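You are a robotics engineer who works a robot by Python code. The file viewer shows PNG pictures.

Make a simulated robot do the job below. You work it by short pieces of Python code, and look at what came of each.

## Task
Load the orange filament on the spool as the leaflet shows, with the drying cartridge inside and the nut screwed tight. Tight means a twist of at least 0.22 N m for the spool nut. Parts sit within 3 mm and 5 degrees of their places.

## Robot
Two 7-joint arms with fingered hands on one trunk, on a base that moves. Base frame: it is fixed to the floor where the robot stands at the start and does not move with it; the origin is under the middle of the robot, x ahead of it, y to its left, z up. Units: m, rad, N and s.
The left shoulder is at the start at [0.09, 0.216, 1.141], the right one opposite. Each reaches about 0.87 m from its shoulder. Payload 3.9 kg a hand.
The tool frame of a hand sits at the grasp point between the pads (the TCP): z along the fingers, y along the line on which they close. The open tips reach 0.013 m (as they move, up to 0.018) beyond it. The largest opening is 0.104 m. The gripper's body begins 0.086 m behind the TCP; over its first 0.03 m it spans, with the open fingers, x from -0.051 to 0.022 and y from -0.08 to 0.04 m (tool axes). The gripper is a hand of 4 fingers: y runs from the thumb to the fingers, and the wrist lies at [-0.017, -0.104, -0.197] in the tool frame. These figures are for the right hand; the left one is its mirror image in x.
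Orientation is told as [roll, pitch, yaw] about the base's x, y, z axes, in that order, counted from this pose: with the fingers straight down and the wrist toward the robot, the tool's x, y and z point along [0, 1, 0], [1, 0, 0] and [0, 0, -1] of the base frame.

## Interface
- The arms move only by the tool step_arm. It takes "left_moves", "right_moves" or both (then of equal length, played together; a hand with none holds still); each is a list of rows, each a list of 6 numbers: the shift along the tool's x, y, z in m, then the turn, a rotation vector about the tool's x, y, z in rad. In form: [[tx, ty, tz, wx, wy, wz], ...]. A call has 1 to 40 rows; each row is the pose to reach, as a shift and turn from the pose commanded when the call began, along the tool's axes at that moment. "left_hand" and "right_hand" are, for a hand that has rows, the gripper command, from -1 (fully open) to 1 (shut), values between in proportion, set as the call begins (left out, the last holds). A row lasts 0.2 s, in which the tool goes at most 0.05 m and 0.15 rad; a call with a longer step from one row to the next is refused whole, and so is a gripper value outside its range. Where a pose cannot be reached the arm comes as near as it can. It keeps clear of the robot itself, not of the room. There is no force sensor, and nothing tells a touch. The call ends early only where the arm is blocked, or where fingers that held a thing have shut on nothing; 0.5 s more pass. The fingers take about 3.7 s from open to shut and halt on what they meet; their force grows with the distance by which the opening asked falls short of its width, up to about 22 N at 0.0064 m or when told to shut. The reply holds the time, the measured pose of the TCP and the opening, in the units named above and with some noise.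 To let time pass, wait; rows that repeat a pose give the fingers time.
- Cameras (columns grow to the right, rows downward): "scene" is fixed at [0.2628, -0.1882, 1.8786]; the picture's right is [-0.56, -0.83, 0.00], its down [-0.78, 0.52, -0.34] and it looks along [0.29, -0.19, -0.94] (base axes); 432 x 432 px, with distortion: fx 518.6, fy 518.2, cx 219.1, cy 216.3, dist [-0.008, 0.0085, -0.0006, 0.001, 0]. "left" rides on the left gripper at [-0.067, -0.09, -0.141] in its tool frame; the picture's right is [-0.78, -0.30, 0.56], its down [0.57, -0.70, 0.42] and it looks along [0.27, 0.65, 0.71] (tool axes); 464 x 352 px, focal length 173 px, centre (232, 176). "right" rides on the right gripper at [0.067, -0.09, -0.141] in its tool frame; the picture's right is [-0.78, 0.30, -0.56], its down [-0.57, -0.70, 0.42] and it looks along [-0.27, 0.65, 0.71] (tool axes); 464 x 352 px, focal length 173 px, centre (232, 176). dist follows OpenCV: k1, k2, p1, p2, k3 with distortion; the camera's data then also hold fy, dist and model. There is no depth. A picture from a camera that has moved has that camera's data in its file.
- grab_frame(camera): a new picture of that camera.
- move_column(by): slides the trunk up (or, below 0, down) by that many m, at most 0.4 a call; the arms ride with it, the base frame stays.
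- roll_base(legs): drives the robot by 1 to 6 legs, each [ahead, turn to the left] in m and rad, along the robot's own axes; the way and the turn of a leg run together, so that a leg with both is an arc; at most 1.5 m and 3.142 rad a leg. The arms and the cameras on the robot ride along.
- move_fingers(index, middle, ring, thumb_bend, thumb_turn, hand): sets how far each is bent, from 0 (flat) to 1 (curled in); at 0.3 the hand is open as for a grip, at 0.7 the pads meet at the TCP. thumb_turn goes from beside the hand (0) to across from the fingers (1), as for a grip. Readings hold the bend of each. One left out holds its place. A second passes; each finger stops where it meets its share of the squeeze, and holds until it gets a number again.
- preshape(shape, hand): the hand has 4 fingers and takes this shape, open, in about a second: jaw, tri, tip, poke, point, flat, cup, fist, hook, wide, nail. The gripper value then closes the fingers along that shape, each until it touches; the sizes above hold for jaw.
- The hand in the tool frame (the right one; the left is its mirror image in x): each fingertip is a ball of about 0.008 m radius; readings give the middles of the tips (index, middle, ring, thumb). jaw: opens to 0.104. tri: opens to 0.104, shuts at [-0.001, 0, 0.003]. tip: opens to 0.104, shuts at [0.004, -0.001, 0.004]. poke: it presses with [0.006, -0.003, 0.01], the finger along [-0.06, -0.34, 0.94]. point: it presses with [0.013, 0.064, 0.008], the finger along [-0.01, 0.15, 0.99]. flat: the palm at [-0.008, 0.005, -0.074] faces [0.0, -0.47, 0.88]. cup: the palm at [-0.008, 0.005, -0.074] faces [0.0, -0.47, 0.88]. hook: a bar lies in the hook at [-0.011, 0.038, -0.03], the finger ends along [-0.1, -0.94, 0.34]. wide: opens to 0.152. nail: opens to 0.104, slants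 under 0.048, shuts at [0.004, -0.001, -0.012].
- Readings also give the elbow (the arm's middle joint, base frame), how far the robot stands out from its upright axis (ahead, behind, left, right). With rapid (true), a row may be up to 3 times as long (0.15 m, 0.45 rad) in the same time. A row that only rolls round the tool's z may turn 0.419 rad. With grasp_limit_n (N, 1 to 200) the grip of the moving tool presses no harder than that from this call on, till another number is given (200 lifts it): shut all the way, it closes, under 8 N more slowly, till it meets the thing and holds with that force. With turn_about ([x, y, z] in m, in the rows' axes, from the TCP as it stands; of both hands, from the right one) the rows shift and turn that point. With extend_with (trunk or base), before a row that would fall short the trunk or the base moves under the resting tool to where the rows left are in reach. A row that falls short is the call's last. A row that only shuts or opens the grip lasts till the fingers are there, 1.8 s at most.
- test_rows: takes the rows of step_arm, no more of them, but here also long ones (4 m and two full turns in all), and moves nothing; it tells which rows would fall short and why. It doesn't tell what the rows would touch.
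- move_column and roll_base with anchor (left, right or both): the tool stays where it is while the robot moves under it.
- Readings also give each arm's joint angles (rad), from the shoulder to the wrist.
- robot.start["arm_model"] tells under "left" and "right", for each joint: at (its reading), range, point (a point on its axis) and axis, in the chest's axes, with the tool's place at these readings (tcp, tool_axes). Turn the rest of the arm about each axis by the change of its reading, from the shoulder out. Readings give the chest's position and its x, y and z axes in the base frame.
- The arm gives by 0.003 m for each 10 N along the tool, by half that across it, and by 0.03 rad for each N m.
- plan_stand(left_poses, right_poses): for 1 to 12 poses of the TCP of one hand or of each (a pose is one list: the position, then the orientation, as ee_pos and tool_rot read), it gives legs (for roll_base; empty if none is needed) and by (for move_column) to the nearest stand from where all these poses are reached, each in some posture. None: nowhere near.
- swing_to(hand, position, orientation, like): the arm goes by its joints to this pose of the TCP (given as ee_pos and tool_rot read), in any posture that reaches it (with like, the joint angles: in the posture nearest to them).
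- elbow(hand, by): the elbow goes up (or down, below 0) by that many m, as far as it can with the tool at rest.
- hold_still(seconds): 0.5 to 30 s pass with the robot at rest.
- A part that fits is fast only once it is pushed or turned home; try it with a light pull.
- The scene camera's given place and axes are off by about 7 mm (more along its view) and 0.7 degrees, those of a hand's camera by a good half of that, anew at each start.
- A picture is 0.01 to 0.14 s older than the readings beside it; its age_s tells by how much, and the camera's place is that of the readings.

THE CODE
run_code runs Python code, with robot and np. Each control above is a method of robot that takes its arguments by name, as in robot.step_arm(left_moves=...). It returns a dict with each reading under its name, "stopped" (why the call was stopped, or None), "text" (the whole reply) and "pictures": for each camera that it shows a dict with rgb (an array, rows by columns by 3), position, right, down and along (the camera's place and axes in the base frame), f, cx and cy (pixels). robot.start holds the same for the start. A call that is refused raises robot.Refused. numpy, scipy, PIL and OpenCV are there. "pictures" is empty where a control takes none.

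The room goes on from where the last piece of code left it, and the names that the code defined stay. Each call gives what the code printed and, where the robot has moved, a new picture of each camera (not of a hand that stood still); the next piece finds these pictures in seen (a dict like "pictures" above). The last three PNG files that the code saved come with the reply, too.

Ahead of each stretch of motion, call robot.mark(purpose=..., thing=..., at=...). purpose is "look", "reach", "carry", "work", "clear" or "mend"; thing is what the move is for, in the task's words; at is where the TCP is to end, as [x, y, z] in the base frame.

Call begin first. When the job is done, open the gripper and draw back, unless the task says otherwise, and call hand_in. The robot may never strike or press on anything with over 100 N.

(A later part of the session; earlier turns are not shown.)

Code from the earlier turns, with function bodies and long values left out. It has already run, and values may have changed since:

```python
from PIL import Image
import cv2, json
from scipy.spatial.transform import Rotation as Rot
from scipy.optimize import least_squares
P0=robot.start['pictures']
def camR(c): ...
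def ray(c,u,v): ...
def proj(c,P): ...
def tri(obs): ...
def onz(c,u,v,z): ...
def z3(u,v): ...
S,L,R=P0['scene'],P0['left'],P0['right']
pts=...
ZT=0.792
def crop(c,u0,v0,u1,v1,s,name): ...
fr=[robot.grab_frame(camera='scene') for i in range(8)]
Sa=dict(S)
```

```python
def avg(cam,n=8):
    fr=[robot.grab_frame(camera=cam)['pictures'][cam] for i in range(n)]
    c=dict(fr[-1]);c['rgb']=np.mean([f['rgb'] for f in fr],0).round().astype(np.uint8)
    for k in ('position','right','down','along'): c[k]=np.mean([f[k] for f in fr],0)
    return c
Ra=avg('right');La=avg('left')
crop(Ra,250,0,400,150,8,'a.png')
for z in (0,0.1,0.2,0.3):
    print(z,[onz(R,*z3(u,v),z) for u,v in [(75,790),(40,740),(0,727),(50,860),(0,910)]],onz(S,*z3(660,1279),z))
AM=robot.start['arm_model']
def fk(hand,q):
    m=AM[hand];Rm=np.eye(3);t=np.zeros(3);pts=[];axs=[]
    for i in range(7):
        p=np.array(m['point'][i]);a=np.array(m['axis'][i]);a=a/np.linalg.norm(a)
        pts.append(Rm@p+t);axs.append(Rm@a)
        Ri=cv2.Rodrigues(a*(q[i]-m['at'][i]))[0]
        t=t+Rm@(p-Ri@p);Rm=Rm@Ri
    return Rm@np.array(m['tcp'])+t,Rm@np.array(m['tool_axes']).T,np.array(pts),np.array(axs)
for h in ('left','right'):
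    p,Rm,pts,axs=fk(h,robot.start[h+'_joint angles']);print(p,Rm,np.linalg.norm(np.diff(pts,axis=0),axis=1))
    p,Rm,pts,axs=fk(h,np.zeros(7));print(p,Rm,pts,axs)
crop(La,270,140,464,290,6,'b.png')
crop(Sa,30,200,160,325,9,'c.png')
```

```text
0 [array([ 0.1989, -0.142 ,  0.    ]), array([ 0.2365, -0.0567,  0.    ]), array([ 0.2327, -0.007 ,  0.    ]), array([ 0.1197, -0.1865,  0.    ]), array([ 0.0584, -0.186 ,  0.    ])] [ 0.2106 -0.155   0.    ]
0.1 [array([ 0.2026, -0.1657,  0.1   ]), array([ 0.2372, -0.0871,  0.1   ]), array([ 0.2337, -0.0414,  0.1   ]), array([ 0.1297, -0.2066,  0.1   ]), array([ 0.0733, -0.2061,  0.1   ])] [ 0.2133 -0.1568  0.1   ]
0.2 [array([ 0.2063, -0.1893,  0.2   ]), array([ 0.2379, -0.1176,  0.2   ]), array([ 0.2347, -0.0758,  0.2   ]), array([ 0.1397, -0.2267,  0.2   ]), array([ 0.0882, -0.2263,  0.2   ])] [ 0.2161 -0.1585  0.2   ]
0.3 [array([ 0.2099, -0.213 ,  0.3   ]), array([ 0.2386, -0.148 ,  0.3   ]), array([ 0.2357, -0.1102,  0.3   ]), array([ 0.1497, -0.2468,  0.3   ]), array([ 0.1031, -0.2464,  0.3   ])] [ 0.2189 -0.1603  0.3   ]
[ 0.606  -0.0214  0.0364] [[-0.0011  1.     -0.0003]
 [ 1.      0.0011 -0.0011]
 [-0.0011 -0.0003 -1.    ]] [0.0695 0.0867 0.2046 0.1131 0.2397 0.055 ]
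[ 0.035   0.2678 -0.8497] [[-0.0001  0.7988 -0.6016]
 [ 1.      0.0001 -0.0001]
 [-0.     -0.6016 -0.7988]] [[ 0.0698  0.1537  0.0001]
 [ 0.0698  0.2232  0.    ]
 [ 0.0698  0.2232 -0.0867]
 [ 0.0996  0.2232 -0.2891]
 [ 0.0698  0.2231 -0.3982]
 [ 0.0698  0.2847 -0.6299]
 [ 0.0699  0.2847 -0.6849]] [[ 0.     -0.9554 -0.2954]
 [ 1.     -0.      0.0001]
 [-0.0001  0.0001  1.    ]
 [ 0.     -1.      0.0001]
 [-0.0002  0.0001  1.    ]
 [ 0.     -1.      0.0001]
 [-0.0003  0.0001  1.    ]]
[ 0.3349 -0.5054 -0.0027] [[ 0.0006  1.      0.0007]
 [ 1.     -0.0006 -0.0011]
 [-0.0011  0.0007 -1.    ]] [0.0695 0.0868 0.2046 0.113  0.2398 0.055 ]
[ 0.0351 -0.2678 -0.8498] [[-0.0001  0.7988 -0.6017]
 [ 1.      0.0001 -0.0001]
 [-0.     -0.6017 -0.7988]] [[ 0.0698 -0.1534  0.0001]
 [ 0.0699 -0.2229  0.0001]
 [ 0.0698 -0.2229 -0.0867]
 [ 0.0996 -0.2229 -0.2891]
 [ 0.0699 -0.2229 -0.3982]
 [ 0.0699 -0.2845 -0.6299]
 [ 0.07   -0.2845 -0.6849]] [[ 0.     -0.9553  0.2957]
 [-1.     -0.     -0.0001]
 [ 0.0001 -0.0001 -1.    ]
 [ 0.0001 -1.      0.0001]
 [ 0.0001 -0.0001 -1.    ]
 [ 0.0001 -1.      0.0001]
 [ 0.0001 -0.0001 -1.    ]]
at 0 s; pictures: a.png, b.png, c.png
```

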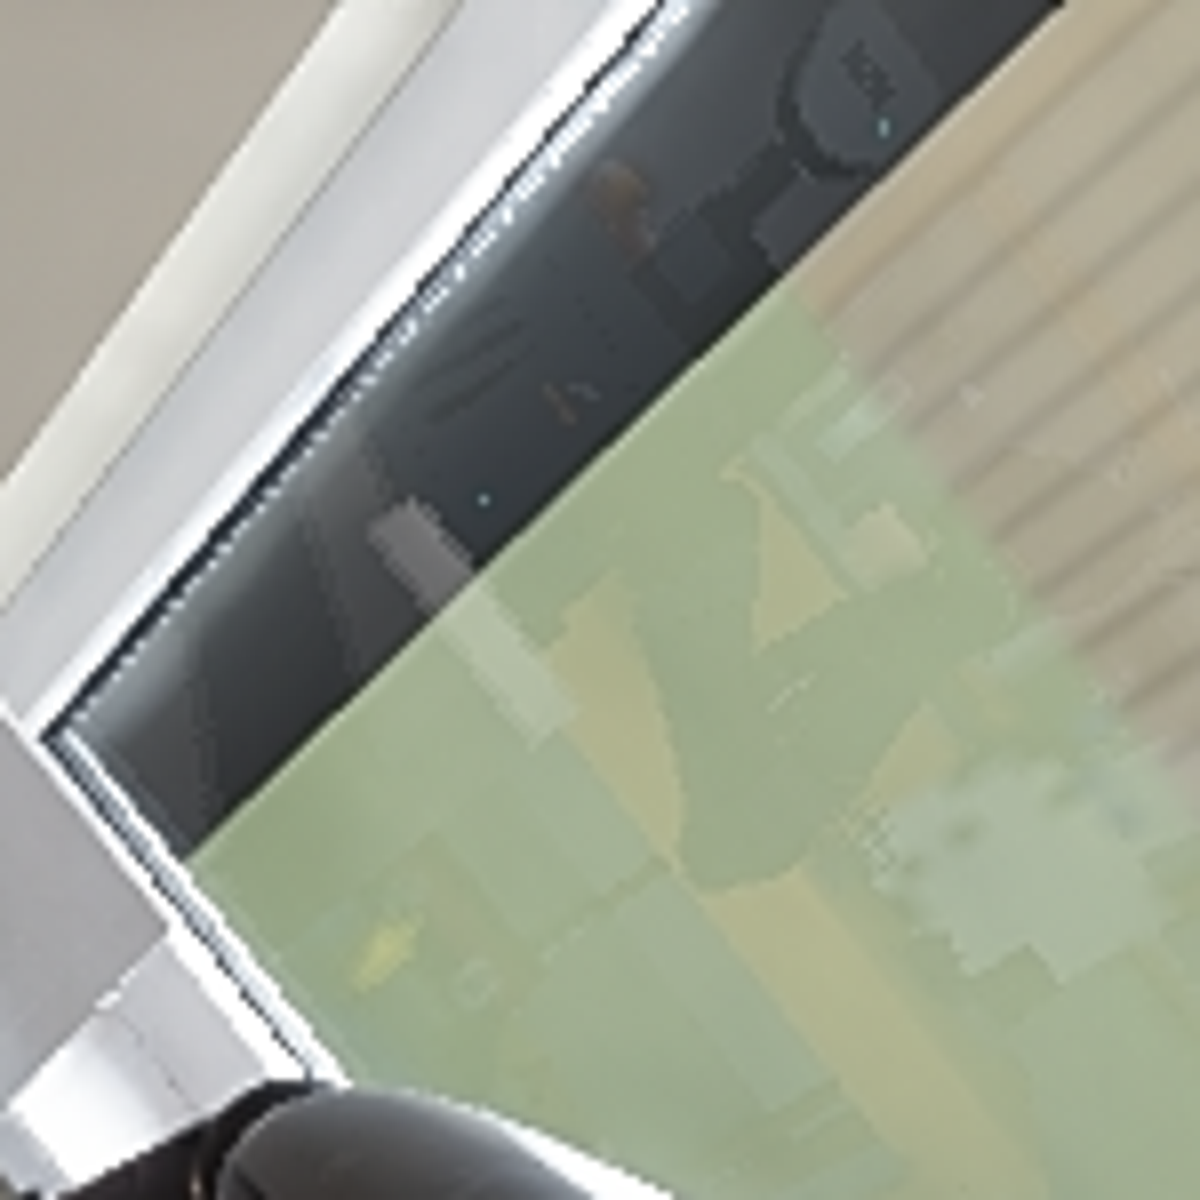

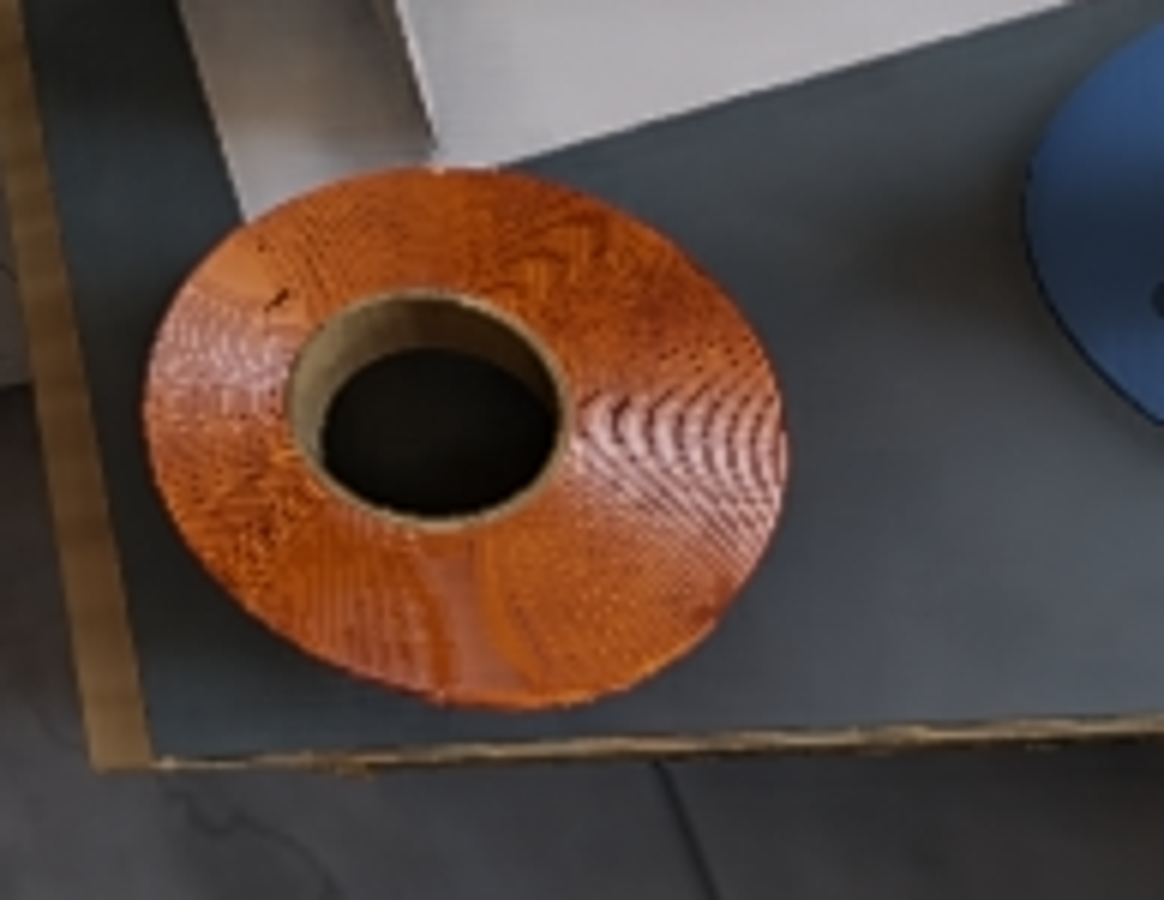

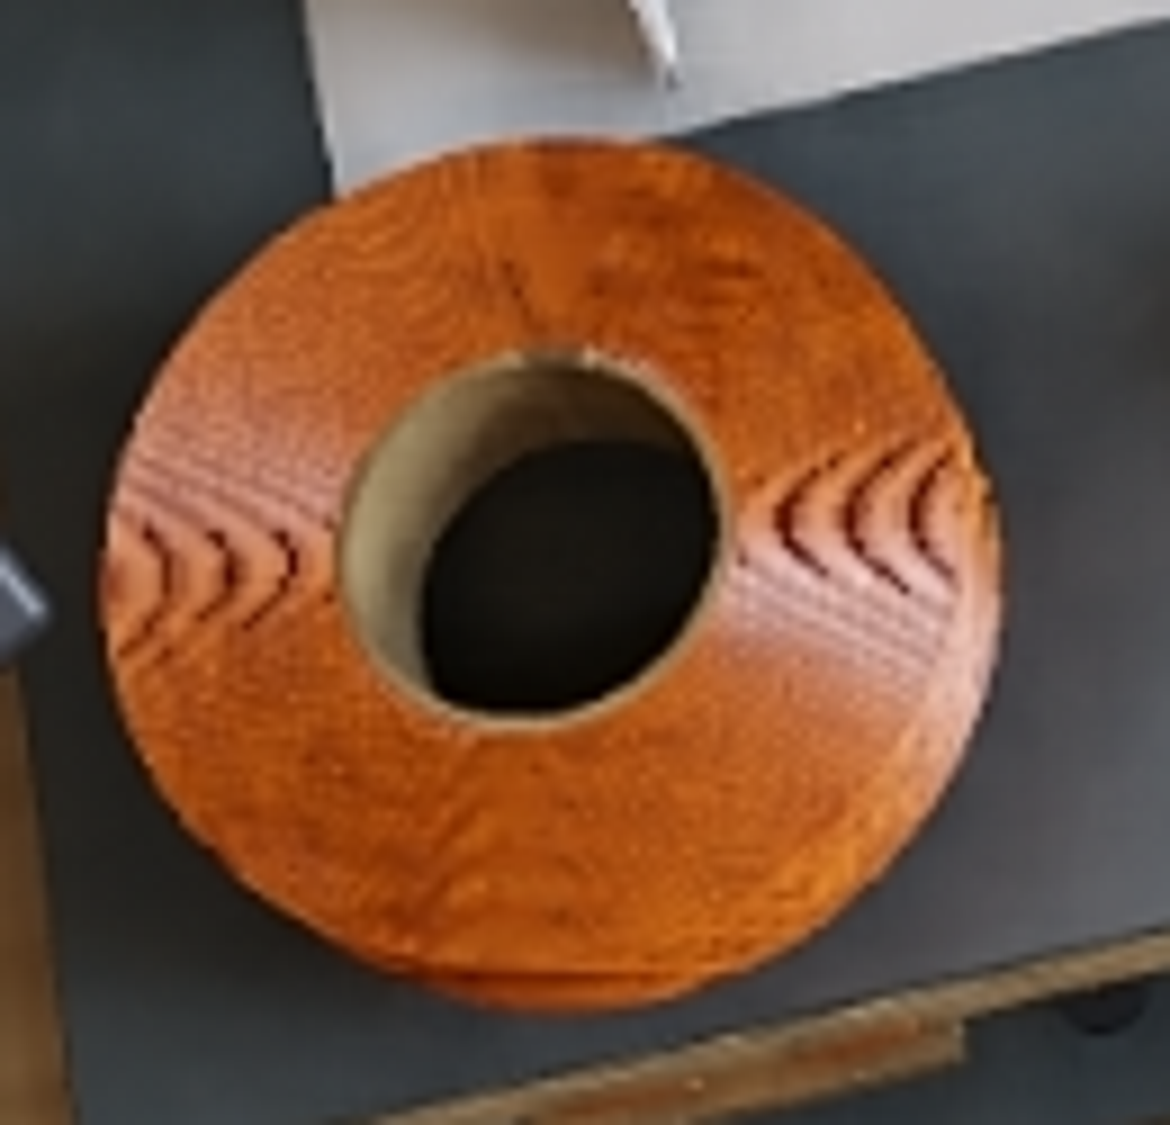

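```python
from scipy.optimize import minimize
from scipy import ndimage
TH=np.radians(-20.8)
Rz=lambda a:np.array([[np.cos(a),-np.sin(a),0],[np.sin(a),np.cos(a),0],[0,0,1.]])
RT=Rz(TH)
toT=lambda p:np.asarray(p)@RT
frT=lambda p:np.asarray(p,float)@RT.T
R0=np.array([[0,1,0],[1,0,0],[0,0,-1.]])
for z in (1.05,1.06,1.07): print(toT(onz(S,*z3(67,452),z)),toT(onz(S,*z3(773,295),z)),toT(onz(L,*z3(823,305),z)))
print(toT([0.9204,-0.2723,0.7925]),toT([1.0577,-0.1056,.79]),toT([0.7347,-0.9174,.79]),toT([ 0.9369,-0.4059,0.9]),toT([ 1.0141,-0.4391,0.9]),toT([0.8882,-0.3585,0.9]))
BTOP=np.array([0.818,0,1.063]);BBOT=np.array([0.958,0,0.795]);BT=(-0.275,0.165)
bu=(BTOP-BBOT);BH=np.linalg.norm(bu);bu/=BH;bn=np.array([bu[2],0,-bu[0]])
def d_board(P):
    s=np.clip((P-BBOT)@bu,0,BH);c=BBOT+s[:,None]*bu;c[:,1]=np.clip(P[:,1],*BT);return np.linalg.norm(P-c,axis=1)
def d_box(P,lo,hi):
    return np.linalg.norm(np.maximum(0,np.maximum(np.array(lo)-P,P-np.array(hi))),axis=1)+np.minimum(0,np.max(np.maximum(np.array(lo)-P,P-np.array(hi)),axis=1))
def d_wall(P): return np.minimum.reduce([d_box(P,[1.02,-0.05,0],[2,2,3]),1.09-P[:,0],d_box(P,[0.955,-2,0.86],[2,-0.015,0.905])])
def spheres(hand,p,Rm,pts):
    sx=1 if hand=='right' else -1
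    H=[(0.012,0.06,0,.014),(-0.011,.06,0,.014),(-0.035,.06,0,.014),(0,-.06,0,.014),(0,-.058,-.03,.017),(0,-.05,-.06,.025),(0.008,.06,-.035,.018),(-0.035,.06,-.035,.018),(0.005,.04,-.065,.022),(-0.033,.04,-.065,.022),
       (-0.014,0,-.09,.04),(-0.014,-.04,-.115,.042),(-0.017,-.07,-.153,.045),(-0.017,-.104,-.197,.052),(0.067,-.09,-.141,.03)]
    H=np.array(H);C=(H[:,:3]*[sx,1,1])@Rm.T+p;r=list(H[:,3])
    if pts is not None:
        A=[pts[3]+(pts[5]-pts[3])*s for s in np.linspace(0,.85,6)]+[pts[1]+(pts[3]-pts[1])*s for s in (.3,.6)]
        C=np.vstack([C,A]);r+= [.06]*8
    return C,np.array(r)
poly=np.array([(700,500),(760,450),(860,400),(920,410),(1210,545),(1392,500),(1392,1056),(1230,1056),(930,665),(830,750),(790,775),(640,850),(605,830),(640,740),(700,670),(745,640),(745,560)])/3
mk=np.ones((352,464),np.uint8);cv2.fillPoly(mk,[poly.astype(np.int32)],0)
PAD=600;mkp=np.pad(mk,PAD);SD={'right':ndimage.distance_transform_edt(mkp)-ndimage.distance_transform_edt(1-mkp)};SD['left']=SD['right'][:,::-1]
def rotof(rpy): return Rot.from_euler('xyz',rpy).as_matrix()@R0
CAM={}
for h,c in (('left',La),('right',Ra)):
    Rm=rotof(robot.start[h+'_tool_rot']);CAM[h]=(Rm.T@(c['position']-robot.start[h+'_ee_pos']),camR(c)@Rm);print(CAM[h])
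def camat(hand,p,Rm):
    cp,cr=CAM[hand];W=cr@Rm.T
    return dict(position=p+Rm@cp,right=W[0],down=W[1],along=W[2],f=173.,cx=232.,cy=176.)
G=np.array([BBOT+bu*BH*s+[0,t,0] for s in (0.08,.5,.95) for t in np.linspace(BT[0]+.01,BT[1]-.01,5)])
def evallook(hand,q,ch):
    p,Rm,pts,_=fk(hand,q);p=p+ch;pts=pts+ch
    c=camat(hand,p,Rm);zc=(G-c['position'])@c['along']
    C,r=spheres(hand,p,Rm,pts);clr=min((d_board(C)-r).min(),(d_wall(C)-r).min())
    if zc.min()<0.03: return None,zc.min(),clr,c
    uv=proj(c,G);a=(proj(c,G+[0,.001,0])-uv);b=(proj(c,G+bu*.001)-uv)
    sv=np.linalg.svd(np.stack([a,b],2),compute_uv=False)[:,1]*np.sign((c['position']-BTOP)@bn)
    vis=ndimage.map_coordinates(SD[hand],[uv[:,1]+PAD,uv[:,0]+PAD],order=1,mode='nearest')
    return sv,vis,clr,c
import time
def cost(x,hand,st):
    sv,vis,clr,c=evallook(hand,x[:7],np.array([st[0],st[1],x[7]]))
    if sv is None: return 100-100*vis
    return -sv.mean()-sv.min()+np.mean(np.maximum(0,5-vis))*0.02+30*max(0,0.04-clr)+0.002*np.sum((x[:7]-AM[hand]['at'])**2)
rng=np.random.default_rng(0);res={}
t0=time.time()
for hand in ('left','right'):
    rg=np.array(AM[hand]['range']);bd=[(a+.15,b-.15) for a,b in rg]+[(1.05,1.35)];bd[3]=(0.5,2.3)
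    lo,hi=np.array(bd).T
    X=lo+(hi-lo)*rng.random((6000,8));X[:,0]=rng.uniform(1,2.2,6000);X[:,1]=rng.uniform(-.2,.8,6000);X[:,3]=rng.uniform(.5,1,6000)
    cs=np.array([cost(x,hand,(0.2,-0.16)) for x in X]);out=[]
    for i in np.argsort(cs)[:6]:
        o=minimize(cost,X[i],args=(hand,(0.2,-0.16)),bounds=bd,method='SLSQP',options=dict(maxiter=80));out.append((o.fun,o.x))
    out.sort(key=lambda a:a[0]);res[hand]=out
    for f,x in out[:4]:
        sv,vis,clr,c=evallook(hand,x[:7],np.array([0.2,-0.16,x[7]]))
        print(hand,round(f,3),x,'res',sv.min().round(2),sv.mean().round(2),'vis',vis.min().round(),'clr',round(clr,3),c['position'],c['along'])
print(time.time()-t0)
```

```text
[0.8119 0.1628 1.05  ] [ 0.8211 -0.2746  1.05  ] [0.8401 0.1564 1.05  ]
[0.8058 0.1598 1.06  ] [ 0.8149 -0.2722  1.06  ] [0.8268 0.1542 1.06  ]
[0.7998 0.1569 1.07  ] [ 0.8088 -0.2699  1.07  ] [0.8135 0.1519 1.07  ]
[0.9571 0.0723 0.7925] [1.0263 0.2769 0.79  ] [ 1.0126 -0.5967  0.79  ] [ 1.02   -0.0467  0.9   ] [ 1.1039 -0.0504  0.9   ] [ 0.9576 -0.0197  0.9   ]
(array([-0.0682, -0.0903, -0.1413]), array([[-0.7751, -0.2957,  0.5584],
       [ 0.5735, -0.7002,  0.4252],
       [ 0.2652,  0.6498,  0.7123]]))
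(array([ 0.0663, -0.0907, -0.1411]), array([[-0.7767,  0.2941, -0.557 ],
       [-0.5706, -0.703 ,  0.4245],
       [-0.2666,  0.6475,  0.7139]]))
left -1.044 [ 1.6317  0.4631 -2.2248  0.5281 -0.5255  1.8571 -0.8843  1.35  ] res 0.46 0.65 vis -24.0 clr 0.04 [ 0.9391 -0.0017  1.208 ] [-0.7816 -0.0764 -0.619 ]
left -0.856 [ 1.8812  0.4054 -2.1051  0.8043  2.6665 -1.8571  2.6352  1.35  ] res 0.44 0.56 vis -5.0 clr 0.058 [ 0.9336 -0.0307  1.2698] [-0.7813 -0.0168 -0.6238]
left -0.69 [ 1.9382 -0.0713  2.4155  0.9519  1.0687  1.8571 -1.8742  1.3396] res 0.31 0.44 vis 0.0 clr 0.039 [ 0.9519 -0.0286  1.2695] [-0.6876 -0.0338 -0.7253]
left -0.295 [ 2.0269  0.54   -1.9515  0.9289  2.0487 -0.9315 -0.3624  1.3326] res 0.12 0.28 vis -35.0 clr 0.04 [ 0.8339 -0.1013  1.3973] [ 0.7537 -0.0588 -0.6545]
right -0.682 [ 1.7801  0.3197 -2.0518  0.7116 -0.5065  1.6105 -0.7435  1.2932] res 0.29 0.53 vis -44.0 clr 0.04 [ 0.899  -0.1326  1.2071] [-0.6664  0.0805 -0.7413]
right -0.472 [ 1.3902  0.3    -0.6927  0.6605  1.3597 -1.2942 -1.4111  1.1885] res 0.04 0.46 vis 4.0 clr 0.04 [ 0.8637 -0.2875  1.1158] [ 0.426   0.6157 -0.6629]
right -0.458 [ 1.2711  0.0957 -0.0965  0.683   0.9969 -1.4821 -1.7701  1.2201] res 0.04 0.44 vis 5.0 clr 0.04 [ 0.8661 -0.2867  1.1139] [ 0.252   0.8109 -0.5282]
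right -0.367 [ 1.2845  0.0511  1.4298  0.5792  2.4797  1.6179 -2.5012  1.2871] res 0.13 0.36 vis -33.0 clr 0.04 [ 0.9737 -0.3288  1.175 ] [-0.1557  0.2112 -0.965 ]
4.2314136028289795
at 0 s; pictures: none, as the robot has not moved
```

```python
for o in ([(S,247,1033),(R,170,410)],[(S,322,1068),(R,200,520)],[(S,330,1078),(R,200,540)],[(S,1008,912),(R,470,868)],[(S,1050,972),(R,440,918)],[(S,1066,1023),(R,410,948)]):
    p,e=tri([(c,*z3(u,v)) for c,u,v in o]);print(toT(p),e)
def fkT(hand,q,st):  # st: n,t,heading rel. table, chest z
    p,Rm,pts,ax=fk(hand,q);Rr=Rz(st[2]);ch=np.array([st[0],st[1],st[3]])
    return Rr@p+ch,Rr@Rm,pts@Rr.T+ch
def evallook(hand,q,st):
    p,Rm,pts=fkT(hand,q,st)
    c=camat(hand,p,Rm);zc=(G-c['position'])@c['along']
    C,r=spheres(hand,p,Rm,pts);clr=min((d_board(C)-r).min(),(d_wall(C)-r).min())
    if zc.min()<0.03: return None,zc.min(),clr,c
    uv=proj(c,G);a=(proj(c,G+[0,.001,0])-uv);b=(proj(c,G+bu*.001)-uv)
    sv=np.linalg.svd(np.stack([a,b],2),compute_uv=False)[:,1]*np.sign((c['position']-BTOP)@bn)
    vis=ndimage.map_coordinates(SD[hand],[uv[:,1]+PAD,uv[:,0]+PAD],order=1,mode='nearest')
    return sv,vis,clr,c
hd=np.radians(-37);dist=0.22;sp=toT([dist*np.cos(hd),dist*np.sin(hd),0]);print(sp)
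def cost(x,hand,st):
    sv,vis,clr,c=evallook(hand,x,st)
    if sv is None: return 100-100*vis
    return -sv.mean()-sv.min()+np.mean(np.maximum(0,5-vis))*0.05+30*max(0,0.05-clr)+0.01*np.sum((x[:7]-AM[hand]['at'])**2)
rg=np.array(AM['left']['range']);bd=[(a+.15,b-.15) for a,b in rg];bd[3]=(0.55,2.3)
LK={}
for cz in (1.12,1.2,1.25,1.3,1.35):
    st=(sp[0],sp[1],hd-TH,cz)
    o=minimize(cost,res['left'][0][1][:7],args=('left',st),bounds=bd,method='SLSQP',options=dict(maxiter=200));LK[cz]=o.x
    sv,vis,clr,c=evallook('left',o.x,st);p,Rm,pts=fkT('left',o.x,st)
    print(cz,o.x,'res',sv.min().round(2),sv.mean().round(2),'vis',vis.round(),'clr',round(clr,3),c['position'],c['along'],p,Rot.from_matrix(RT@Rm@R0.T).as_euler('xyz'))
```

```text
[0.5616 0.2541 0.3933] [array([-0. , -0.6]), array([-0.5,  0.1])]
[0.5614 0.2566 0.0363] [array([-0. , -0.2]), array([-0.1,  0.1])]
[ 0.5595  0.2694 -0.0748] [array([0.1, 0.7]), array([ 0.5, -0.2])]
[ 0.5827 -0.6316 -0.2156] [array([0.3, 1. ]), array([ 0.5, -0.5])]
[ 0.4771 -0.6184 -0.0494] [array([1.1, 1.3]), array([ 0.6, -1.2])]
[ 0.4144 -0.6063 -0.0083] [array([0.8, 0.6]), array([ 0.2, -0.8])]
[ 0.2113 -0.0614  0.    ]
1.12 [ 2.2424  0.8762 -2.2177  0.5984 -0.947   1.8571 -1.8413] res 0.12 0.25 vis [ 77. 102.  79.  47.  19.  66.  90.  59.  40.   5.  17.  66.  27.   5. -19.] clr 0.05 [ 0.941 -0.041  1.395] [-0.096   0.371  -0.9236] [0.8912 0.0101 1.2285] [0.002  0.4504 0.6912]
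1.2 [ 1.7419  0.487  -2.1526  0.644  -0.592   1.644  -1.1964] res 0.24 0.6 vis [ 78. 106.  64.  29.  -3. 102.  48.  55.  44.   5.   5.  -7.  21.  47.   5.] clr -0.01 [ 0.9543 -0.1917  1.1212] [-0.5698  0.1979 -0.7976] [ 0.8295 -0.1815  0.9903] [0.4556 0.5963 1.29  ]
1.25 [ 1.7656  0.6304 -1.7899  0.6645 -0.6302  1.6843 -1.3759] res 0.22 0.34 vis [88. 68. 47. 26.  5. 73. 61. 62. 50. 25. 41.  6. 20. 72. 30.] clr 0.05 [ 0.9518 -0.1983  1.3059] [-0.5425 -0.0427 -0.8389] [ 0.8283 -0.2208  1.1753] [0.4243 0.996  1.1018]
1.3 [ 1.6272  0.4616 -2.2233  0.5531 -0.5212  1.854  -0.8798] res 0.45 0.74 vis [-46.   5.  47.  23. -36.  44.  92. 112.  37. -29. -22.   2.  12.  55. -19.] clr 0.001 [ 0.9585 -0.1196  1.1482] [-0.7845  0.1533 -0.6008] [ 0.8078 -0.126   1.0479] [0.5952 0.2748 1.6999]
1.35 [ 1.6042  0.7214 -1.8542  0.8385 -0.7902  1.8571 -0.3761] res 0.49 0.6 vis [ 5.  5.  5.  5.  6. 23. 74. 74. 75. 23.  4. 39. 69. 91.  5.] clr 0.05 [ 0.9411 -0.0551  1.2439] [-0.7868 -0.     -0.6171] [ 0.801  -0.0911  1.135 ] [0.4711 0.1704 1.9874]
at 0 s; pictures: none, as the robot has not moved
```

```python
def camT(c):
    d=dict(c)
    for k in ('position','right','down','along'): d[k]=toT(c[k])
    return d
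def circ(cx,cy,z,r,a): return np.c_[cx+r*np.cos(a),cy+r*np.sin(a),np.full(len(a),z)]
def edges(c,C,a,w=2.5,thr=6,gamma=1.0):
    uv=proj(c,circ(*C,a));tg=proj(c,circ(*C,a+.01))-uv;tg/=np.linalg.norm(tg,axis=1)[:,None];nr=np.c_[tg[:,1],-tg[:,0]]
    s=np.arange(-w-.5,w+.51,.1);im=c['rgb'].astype(float);out=[]
    for p,n_,t_ in zip(uv,nr,tg):
        if not(4<p[0]<im.shape[1]-5 and 4<p[1]<im.shape[0]-5): continue
        pr=0
        for k in (-.7,0,.7):
            q=p+s[:,None]*n_+k*t_
            pr=pr+np.stack([ndimage.map_coordinates(im[...,ch],[q[:,1],q[:,0]],order=1) for ch in range(3)],1)/3
        g=np.linalg.norm(pr[10:]-pr[:-10],axis=1);i=g.argmax();ss=s[5:-5]
        if g[i]<thr or i==0 or i==len(g)-1: continue
        m=(abs(ss-ss[i])<1.0);ww=np.maximum(g-.6*g[i],0)*m
        out.append(p+n_*(ww@ss/ww.sum()))
    return np.array(out).reshape(-1,2)
def rays(c,uv):
    return np.array([ray(c,u,v)[1] for u,v in uv])
def fitc(c,uv,z):
    D=rays(c,uv);Pp=c['position']+D*((z-c['position'][2])/D[:,2])[:,None]
    A=np.c_[2*Pp[:,:2],np.ones(len(Pp))];s=np.linalg.lstsq(A,(Pp[:,:2]**2).sum(1),rcond=None)[0]
    x0=[s[0],s[1],np.sqrt(s[2]+s[0]**2+s[1]**2)]
    o=least_squares(lambda x:np.hypot(Pp[:,0]-x[0],Pp[:,1]-x[1])-x[2],x0,loss='soft_l1',f_scale=.0004)
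    return np.array([o.x[0],o.x[1],z,o.x[2]]),np.median(abs(o.fun))
def refine(c,C,a,**k):
    for w in (3,2,1.5):
        e=edges(c,C,a,w=w,**k);C,r=fitc(c,e,C[2])
    return C,e,r
def unc(u0,v0,s,pts): return np.array([((u+.5)/s-.5+u0,(v+.5)/s-.5+v0) for u,v in pts])
ST,LT,RTc=camT(Sa),camT(La),camT(Ra)
full=np.linspace(0,2*np.pi,72,endpoint=False)
E0={}
for nm,cn,c,pts,z in [
 ('base','S',ST,unc(165,170,9,[(108,600),(530,205),(948,600),(530,1005)]),.795),
 ('base','R',RTc,unc(110,120,8,[(122,290),(350,100),(703,380),(450,588)]),.795),
 ('bore','S',ST,unc(165,170,9,[(440,490),(535,402),(628,490),(535,580)]),.875),
 ('bore','R',RTc,unc(110,120,8,[(447,210),(495,173),(571,228),(520,270)]),.875),
 ('fl','S',ST,unc(245,75,7,[(80,360),(370,103),(696,380),(400,647)]),.82),
 ('flh','S',ST,unc(245,75,7,[(306,365),(385,295),(469,370),(390,438)]),.82),
 ('core','S',ST,unc(30,200,9,[(330,545),(545,345),(737,540),(520,735)]),.855),
 ('core','L',LT,unc(270,140,6,[(287,400),(420,287),(572,420),(440,532)]),.855),
 ]:
    C,r=fitc(c,pts,z);C2,e,r=refine(c,C,full);E0[nm,cn]=e;print(nm,cn,C,C2,len(e),round(r*1e3,2))
for nm,c,pts,z in [('coil top',ST,unc(30,200,9,[(100,590),(200,310),(330,205),(550,135),(200,830),(380,960)]),.855),
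  ('coil top',LT,unc(270,140,6,[(142,410),(245,225),(450,167),(650,228),(240,610)]),.855),
  ('coil bot',ST,unc(30,200,9,[(1000,590),(900,845),(740,975),(570,1015)]),.792),
  ('coil bot',RTc,np.array([z3(*p) for p in [(215,283),(280,322),(350,341),(405,325)]]),.792),
  ('hub bot',ST,unc(165,170,9,[(365,630),(430,720),(530,752),(640,710),(700,610)]),.796),
  ('hub top',ST,unc(165,170,9,[(365,500),(420,635),(530,683),(640,645),(702,540),(430,385)]),.855),
  ('neck top',ST,unc(165,170,9,[(417,490),(535,383),(650,490),(535,600)]),.875),
  ('cart top',ST,unc(165,170,9,[(968,195),(1055,115),(1147,195),(1058,272)]),.85),
  ('cart bot',ST,unc(165,170,9,[(950,280),(980,340),(1040,362),(1100,335)]),.792),
  ('nut top',ST,unc(245,75,7,[(617,1075),(650,1148),(725,1178),(800,1150),(835,1090)]),.815)]:
    print(nm,*fitc(c,pts,z))
print([onz(ST,*p,.792) for p in unc(245,75,7,[(232,660),(258,652),(655,565),(678,555)])],[onz(ST,*p,.815) for p in unc(245,75,7,[(236,628),(264,622),(658,535),(682,528),(103,213),(530,120)])])
```

```text
base S [ 0.6547 -0.172   0.795   0.1025] [ 0.6545 -0.1722  0.795   0.1027] 72 0.15
base R [ 0.6575 -0.1735  0.795   0.1029] [ 0.6579 -0.1724  0.795   0.1027] 68 0.38
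bore S [ 0.653  -0.1724  0.875   0.0215] [ 0.653  -0.1718  0.875   0.0216] 72 0.07
bore R [ 0.6548 -0.176   0.875   0.0195] [ 0.6546 -0.1713  0.875   0.023 ] 72 0.66
fl S [ 0.8638 -0.4044  0.82    0.1023] [ 0.8642 -0.4042  0.82    0.102 ] 72 0.23
flh S [ 0.8642 -0.4044  0.82    0.027 ] [ 0.8639 -0.4044  0.82    0.0265] 72 0.18
core S [0.6484 0.1121 0.855  0.046 ] [0.6486 0.1127 0.855  0.042 ] 71 0.34
core L [0.6536 0.1049 0.855  0.0461] [0.6539 0.106  0.855  0.0427] 69 0.33
coil top [0.6472 0.1116 0.855  0.0986] 0.0003984584628003371
coil top [0.6526 0.1068 0.855  0.1006] 7.081085069329807e-05
coil bot [0.6515 0.115  0.792  0.1003] 0.00025331454435794515
coil bot [0.6549 0.1015 0.792  0.0886] 0.0006558135275635119
hub bot [ 0.6558 -0.1727  0.796   0.0417] 0.00015923844998998876
hub top [ 0.654  -0.1729  0.855   0.0398] 0.0003994620511149939
neck top [ 0.6529 -0.1723  0.875   0.0264] 0.00016414931517929644
cart top [ 0.7062 -0.3139  0.85    0.0209] 0.0005055094727288035
cart bot [ 0.7063 -0.3148  0.792   0.0212] 0.00010193264028646523
nut top [ 0.603  -0.4376  0.815   0.0337] 0.0003594657277291857
[array([ 0.7843, -0.3321,  0.792 ]), array([ 0.7851, -0.3412,  0.792 ]), array([ 0.7859, -0.4786,  0.792 ]), array([ 0.7877, -0.4872,  0.792 ])] [array([ 0.785 , -0.3311,  0.815 ]), array([ 0.7851, -0.3405,  0.815 ]), array([ 0.7861, -0.4745,  0.815 ]), array([ 0.7867, -0.4829,  0.815 ]), array([ 0.9455, -0.3286,  0.815 ]), array([ 0.9479, -0.4803,  0.815 ])]
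at 0 s; pictures: none, as the robot has not moved
```

```python
def ik(hand,p,Rm,st,q0,it=150,mg=0.08):
    rg=np.array(AM[hand]['range']);lo=rg[:,0]+mg;hi=rg[:,1]-mg;lo[3]=0.4
    Rr=Rz(st[2]);pc=Rr.T@(p-[st[0],st[1],st[3]]);Rc=Rr.T@Rm
    q0=np.clip(q0,lo+1e-4,hi-1e-4)
    def f(q):
        a,B,_,_=fk(hand,q);return np.r_[(a-pc),0.2*Rot.from_matrix(B@Rc.T).as_rotvec(),0.001*(q-q0)]
    def J(q):
        a,B,pts,ax=fk(hand,q);return np.vstack([np.cross(ax,a-pts).T,0.2*ax.T,0.001*np.eye(7)])
    o=least_squares(f,q0,J,bounds=(lo,hi),max_nfev=it);return o.x,np.linalg.norm(o.fun[:6])
def sidepose(hand,c,r,az=0,el=50,sl=35,tip=(-0.011,0.06,0.004)):
    # middle fingertip centre at radius r from c; az grip-axis turn, el approach elevation, sl inward slant of tool z
    s=1 if hand=='right' else -1;az,el,sl=np.radians([az,el,sl])
    out=Rz(az)@[0,-s,0];app=Rz(az)@[np.cos(el),0,-np.sin(el)]
    z=app*np.cos(sl)-out*np.sin(sl);y=out*np.cos(sl)+app*np.sin(sl);Rm=np.c_[np.cross(y,z),y,z]
    return np.array(c)+out*r-Rm@(np.array(tip)*[s,1,1]),Rm
QN={'left':np.array([.6,.4,-.3,1.3,0,0,0]),'right':np.array([.6,.4,.3,1.3,0,0,0])}
for st in [(0.211,-0.061,np.radians(-16),1.2),(0.216,0.009,np.radians(-16),1.2),(0.22,-0.11,np.radians(-26),1.2),(0.22,-0.14,np.radians(-10),1.2)]:
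    print(st)
    for nm,c,az in (('coil',[.65,.108,.825],10),('spool',[.655,-.172,.825],-10),('fl',[.864,-.404,.815],0),('fl',[.864,-.404,.815],-15)):
        for h in ('left','right'):
            p,Rm=sidepose(h,c,.11,az,45,35);q,e=ik(h,p,Rm,st,QN[h]);C,r=spheres(h,*fkT(h,q,st))
            print(' ',nm,az,h,q.round(2),round(e,4),'board',(d_board(C)-r).min().round(3))
```

```text
(0.211, -0.061, np.float64(-0.2792526803190927), 1.2)
  coil 10 left [-0.99  0.73 -0.28  2.43 -0.6  -0.89  2.92] 0.0116 board 0.247
  coil 10 right [-0.39 -0.32 -1.1   1.69 -0.83 -1.05  2.04] 0.0 board 0.207
  spool -10 left [-0.75 -0.32 -0.72  2.16 -0.87 -0.92  1.93] 0.0 board 0.203
  spool -10 right [-0.66 -0.32 -0.68  2.16 -0.65 -0.96  1.66] 0.0 board 0.236
  fl 0 left [ 0.68 -0.32 -0.54  0.85 -0.6  -1.23  2.82] 0.0 board 0.042
  fl 0 right [ 0.62 -0.25  0.56  1.34 -0.04 -1.09  0.95] 0.0 board 0.152
  fl -15 left [ 0.59 -0.32 -0.38  0.97 -0.59 -1.02  2.42] 0.0 board 0.017
  fl -15 right [ 0.46 -0.32  0.38  1.46 -0.28 -1.    1.35] 0.0 board 0.144
(0.216, 0.009, np.float64(-0.2792526803190927), 1.2)
  coil 10 left [-1.05 -0.22 -0.47  2.43 -0.74 -0.78  2.06] 0.004 board 0.242
  coil 10 right [-0.56 -0.32 -0.99  1.88 -0.75 -0.97  1.76] 0.0 board 0.207
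  spool -10 left [-0.61 -0.32 -0.81  1.98 -1.01 -1.01  2.16] 0.0 board 0.203
  spool -10 right [-0.57 -0.32 -0.47  2.24 -0.41 -1.02  1.46] 0.0 board 0.236
  fl 0 left [ 0.94 -0.32 -0.77  0.61 -0.24 -1.18  2.92] 0.022 board 0.036
  fl 0 right [ 0.67 -0.06  0.6   1.22  0.11 -1.1   0.89] 0.0 board 0.152
  fl -15 left [ 0.92 -0.32 -0.63  0.57 -0.35 -0.98  2.73] 0.0 board 0.017
  fl -15 right [ 0.64 -0.29  0.69  1.37 -0.23 -1.    1.11] 0.0 board 0.144
(0.22, -0.11, np.float64(-0.4537856055185257), 1.2)
  coil 10 left [-1.07 -0.25  0.09  2.43 -0.16 -0.63  1.84] 0.0366 board 0.233
  coil 10 right [-0.12 -0.32 -1.34  1.49 -0.7  -1.17  2.29] 0.0 board 0.207
  spool -10 left [-0.98 -0.32 -0.59  2.37 -0.74 -0.81  1.85] 0.0 board 0.203
  spool -10 right [-0.67 -0.32 -0.9   2.01 -0.79 -0.93  1.75] 0.0 board 0.236
  fl 0 left [ 0.31 -0.32 -0.27  1.31 -0.85 -1.22  2.55] 0.0 board 0.042
  fl 0 right [ 0.57 -0.32  0.21  1.26 -0.07 -1.01  1.15] 0.0 board 0.152
  fl -15 left [ 0.29 -0.32 -0.16  1.4  -0.68 -1.05  2.15] 0.0 board 0.017
  fl -15 right [ 0.4  -0.32 -0.01  1.36 -0.32 -0.97  1.6 ] 0.0 board 0.144
(0.22, -0.14, np.float64(-0.17453292519943295), 1.2)
  coil 10 left [-1.05  0.88 -0.07  2.43 -0.33 -0.75  2.83] 0.0002 board 0.241
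  coil 10 right [-0.17 -0.32 -1.18  1.53 -0.84 -1.2   2.38] 0.0 board 0.207
  spool -10 left [-0.83 -0.32 -0.66  2.29 -0.63 -0.89  1.63] 0.0 board 0.203
  spool -10 right [-0.81 -0.32 -0.84  2.11 -0.94 -0.88  1.93] 0.0 board 0.236
  fl 0 left [ 0.45 -0.32 -0.55  1.12 -0.68 -1.21  2.62] 0.0 board 0.042
  fl 0 right [ 0.39 -0.32  0.39  1.6  -0.11 -1.1   1.1 ] 0.0 board 0.152
  fl -15 left [ 0.41 -0.32 -0.42  1.2  -0.56 -1.03  2.22] 0.0 board 0.017
  fl -15 right [ 0.23 -0.32  0.16  1.66 -0.37 -1.03  1.56] 0.0 board 0.144
at 0 s; pictures: none, as the robot has not moved
```

```python
def ikbest(hand,p,Rm,st,q0=None):
    rg=np.array(AM[hand]['range']);mid=rg.mean(1);hw=(rg[:,1]-rg[:,0])/2
    Rr=Rz(st[2]);pc=Rr.T@(p-[st[0],st[1],st[3]]);Rc=Rr.T@Rm
    def f(q):
        a,B,_,_=fk(hand,q);return np.r_[(a-pc),0.2*Rot.from_matrix(B@Rc.T).as_rotvec(),0.004*((q-mid)/hw)**3]
    def J(q):
        a,B,pts,ax=fk(hand,q);return np.vstack([np.cross(ax,a-pts).T,0.2*ax.T,np.diag(0.012*((q-mid)/hw)**2/hw)])
    q0=QN[hand] if q0 is None else q0
    o=least_squares(f,np.clip(q0,rg[:,0]+.03,rg[:,1]-.03),J,bounds=(rg[:,0]+.02,rg[:,1]-.02),max_nfev=100)
    return o.x,np.linalg.norm(o.fun[:6])
for st0 in [(0.211,-0.061,np.radians(-16)),(0.2,-0.12,np.radians(-12))]:
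  for nm,c,az,el,cz in (('coil',[.65,.108,.825],10,65,1.35),('coil',[.65,.108,.93],10,65,1.35),('spool',[.655,-.172,.825],-10,65,1.35),('spool',[.655,-.172,.93],-10,65,1.35),
      ('fl',[.864,-.404,.815],-5,45,1.2),('fl',[.864,-.404,.815],-5,45,1.28),('fl',[.864,-.404,.815],-5,35,1.25),('spool',[.655,-.172,.86],-10,45,1.28),('spool',[.655,-.172,.9],-10,45,1.28)):
    st=(*st0,cz)
    for h in ('left','right'):
        p,Rm=sidepose(h,c,.11,az,el,45);q,e=ikbest(h,p,Rm,st);C,r=spheres(h,*fkT(h,q,st))
        print(' ',nm,az,el,cz,h,q.round(2),round(e,4),'board',(d_board(C)-r).min().round(3))
  print()
st=(0.211,-0.061,np.radians(-16),1.35)
for s in np.linspace(0,1,11):
    q=np.array(AM['left']['at'])*(1-s)+LK[1.35]*s;p,Rm,pts=fkT('left',q,st);C,r=spheres('left',p,Rm,pts);print(p,(d_board(C)-r).min().round(3),(d_wall(C)-r).min().round(3))
```

```text
coil 10 65 1.35 left [-0.74  0.19 -0.02  2.17  0.18 -1.    1.91] 0.0001 board 0.179
  coil 10 65 1.35 right [ 0.24 -0.03 -1.15  1.46 -0.   -1.16  2.34] 0.0001 board 0.137
  coil 10 65 1.35 left [-0.74  0.14  0.07  2.48  0.22 -1.31  1.87] 0.0001 board 0.191
  coil 10 65 1.35 right [ 0.34  0.   -1.13  1.74  0.09 -1.45  2.37] 0.0001 board 0.148
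  spool -10 65 1.35 left [-0.3   0.17 -0.58  1.94 -0.15 -1.16  2.19] 0.0 board 0.132
  spool -10 65 1.35 right [-0.17  0.23 -0.62  1.89  0.01 -1.17  2.05] 0.0 board 0.169
  spool -10 65 1.35 left [-0.27  0.13 -0.58  2.21 -0.15 -1.48  2.13] 0.0001 board 0.143
  spool -10 65 1.35 right [-0.13  0.22 -0.59  2.16  0.03 -1.48  2.04] 0.0001 board 0.187
  fl -5 45 1.2 left [ 0.58 -0.08 -0.71  1.17 -0.31 -1.11  2.69] 0.0001 board 0.026
  fl -5 45 1.2 right [ 0.4   0.5  -0.27  1.45  0.67 -0.92  1.59] 0.0 board 0.164
  fl -5 45 1.28 left [ 0.57 -0.14 -0.71  0.89 -0.42 -0.88  2.82] 0.0001 board 0.025
  fl -5 45 1.28 right [ 0.41  0.45 -0.34  1.23  0.7  -0.72  1.5 ] 0.0 board 0.164
  fl -5 35 1.25 left [ 0.47 -0.15 -0.69  0.95 -0.72 -0.83  2.93] 0.0002 board 0.035
  fl -5 35 1.25 right [ 0.31  0.44 -0.28  1.35  0.69 -0.58  1.45] 0.0 board 0.171
  spool -10 45 1.28 left [-0.53  0.19 -0.67  2.18 -0.51 -0.92  2.24] 0.0 board 0.186
  spool -10 45 1.28 right [-0.41  0.25 -0.65  2.17 -0.27 -0.93  2.04] 0.0 board 0.221
  spool -10 45 1.28 left [-0.52  0.19 -0.69  2.29 -0.5  -1.05  2.19] 0.0001 board 0.168
  spool -10 45 1.28 right [-0.4   0.24 -0.66  2.28 -0.26 -1.06  2.01] 0.0001 board 0.203

  coil 10 65 1.35 left [-0.63  0.23  0.1   2.1   0.34 -1.05  1.76] 0.0 board 0.179
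  coil 10 65 1.35 right [ 0.34 -0.12 -1.19  1.31  0.   -1.14  2.49] 0.0001 board 0.137
  coil 10 65 1.35 left [-0.63  0.22  0.21  2.39  0.4  -1.36  1.78] 0.0001 board 0.191
  coil 10 65 1.35 right [ 0.44 -0.08 -1.16  1.6   0.1  -1.44  2.5 ] 0.0001 board 0.148
  spool -10 65 1.35 left [-0.3   0.23 -0.51  1.97 -0.02 -1.15  2.07] 0.0 board 0.132
  spool -10 65 1.35 right [-0.19  0.16 -0.68  1.86 -0.12 -1.18  2.17] 0.0 board 0.169
  spool -10 65 1.35 left [-0.27  0.2  -0.48  2.24 -0.01 -1.47  2.03] 0.0001 board 0.143
  spool -10 65 1.35 right [-0.14  0.14 -0.67  2.13 -0.1  -1.49  2.14] 0.0001 board 0.187
  fl -5 45 1.2 left [ 0.52 -0.04 -0.69  1.27 -0.27 -1.09  2.58] 0.0001 board 0.026
  fl -5 45 1.2 right [ 0.32  0.42 -0.24  1.56  0.5  -0.96  1.7 ] 0.0 board 0.164
  fl -5 45 1.28 left [ 0.49 -0.09 -0.68  1.01 -0.39 -0.86  2.68] 0.0001 board 0.025
  fl -5 45 1.28 right [ 0.31  0.38 -0.29  1.35  0.5  -0.75  1.64] 0.0 board 0.164
  fl -5 35 1.25 left [ 0.39 -0.11 -0.65  1.07 -0.69 -0.78  2.78] 0.0001 board 0.035
  fl -5 35 1.25 right [ 0.21  0.36 -0.25  1.45  0.46 -0.6   1.6 ] 0.0 board 0.171
  spool -10 45 1.28 left [-0.54  0.26 -0.57  2.23 -0.32 -0.89  2.1 ] 0.0 board 0.186
  spool -10 45 1.28 right [-0.42  0.18 -0.75  2.12 -0.46 -0.96  2.18] 0.0 board 0.221
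  spool -10 45 1.28 left [-0.52  0.25 -0.58  2.34 -0.3  -1.02  2.06] 0.0001 board 0.168
  spool -10 45 1.28 right [-0.4   0.17 -0.76  2.22 -0.44 -1.08  2.14] 0.0 board 0.203

[ 0.7873 -0.2485  1.387 ] 0.311 0.217
[ 0.7865 -0.2399  1.3485] 0.261 0.211
[ 0.7859 -0.2295  1.314 ] 0.217 0.2
[ 0.7859 -0.2175  1.283 ] 0.179 0.195
[ 0.7869 -0.2039  1.2548] 0.147 0.189
[ 0.7886 -0.1886  1.2292] 0.118 0.18
[ 0.7911 -0.1716  1.2059] 0.093 0.167
[ 0.7938 -0.1529  1.1848] 0.075 0.137
[ 0.7965 -0.1327  1.1658] 0.064 0.097
[ 0.799  -0.1111  1.1491] 0.06 0.065
[ 0.8008 -0.0887  1.135 ] 0.062 0.05
at 0 s; pictures: none, as the robot has not moved
```

```python
VIEWS={'S0':ST,'L0':LT,'R0':RTc}
robot.mark(purpose='look',thing='leaflet',at=[0.67,-0.50,1.385])
r=robot.move_column(by=0.23);print(r['stopped'])
VIEWS['L1']=camT(avg('left'));VIEWS['R1']=camT(avg('right'));VIEWS['S1']=camT(avg('scene',16))
r=robot.roll_base(legs=[[0,-0.96],[0.23,0.40]]);print(r['text'])
crop(VIEWS['S1'],0,0,432,432,3,'a.png')
```

```text
None
t: 8.3
left_ee_pos: [0.6618, -0.5077, 1.3834]
left_tool_rot: [0.0, 0.003, -0.575]
left_gripper_width: 0.1039
left_shape: jaw
left_bend: [0.3, 0.3, 0.3, 0.3, 0.98]
left_fingertips: [[-0.0122, 0.0592, 0.0027], [0.0114, 0.0599, 0.004], [0.0347, 0.0601, -0.0002], [0.0006, -0.06, 0.0005]]
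left_joint angles: [1.792, 0.723, -1.04, 1.283, -1.88, 1.595, -2.234]
left_elbow: [0.6153, -0.1132, 1.4707]
right_ee_pos: [0.1715, -0.7661, 1.3443]
right_tool_rot: [-0.001, 0.001, -0.574]
right_gripper_width: 0.1037
right_shape: jaw
right_bend: [0.3, 0.3, 0.3, 0.3, 0.98]
right_fingertips: [[0.0118, 0.059, 0.0029], [-0.0104, 0.0604, 0.0037], [-0.0346, 0.0597, -0.0003], [-0.0002, -0.0598, 0.0016]]
right_joint angles: [-0.232, 1.121, 1.166, 2.204, 1.525, -1.925, 0.195]
right_elbow: [-0.0769, -0.5936, 1.2471]
trunk travel left (down, up): [-0.8, 0.14]
robot x, y, heading: [0.1624, -0.1599, -0.576]
stands out: [0.684, 0.238, 0.359, 0.561]
chest position: [0.1647, -0.1587, 1.346]
chest axes: [[0.8397, -0.5431, -0.0004], [0.5431, 0.8397, -0.0002], [0.0005, -0.0001, 1.0]]
at 8 s; pictures: scene, right, left, a.png
```

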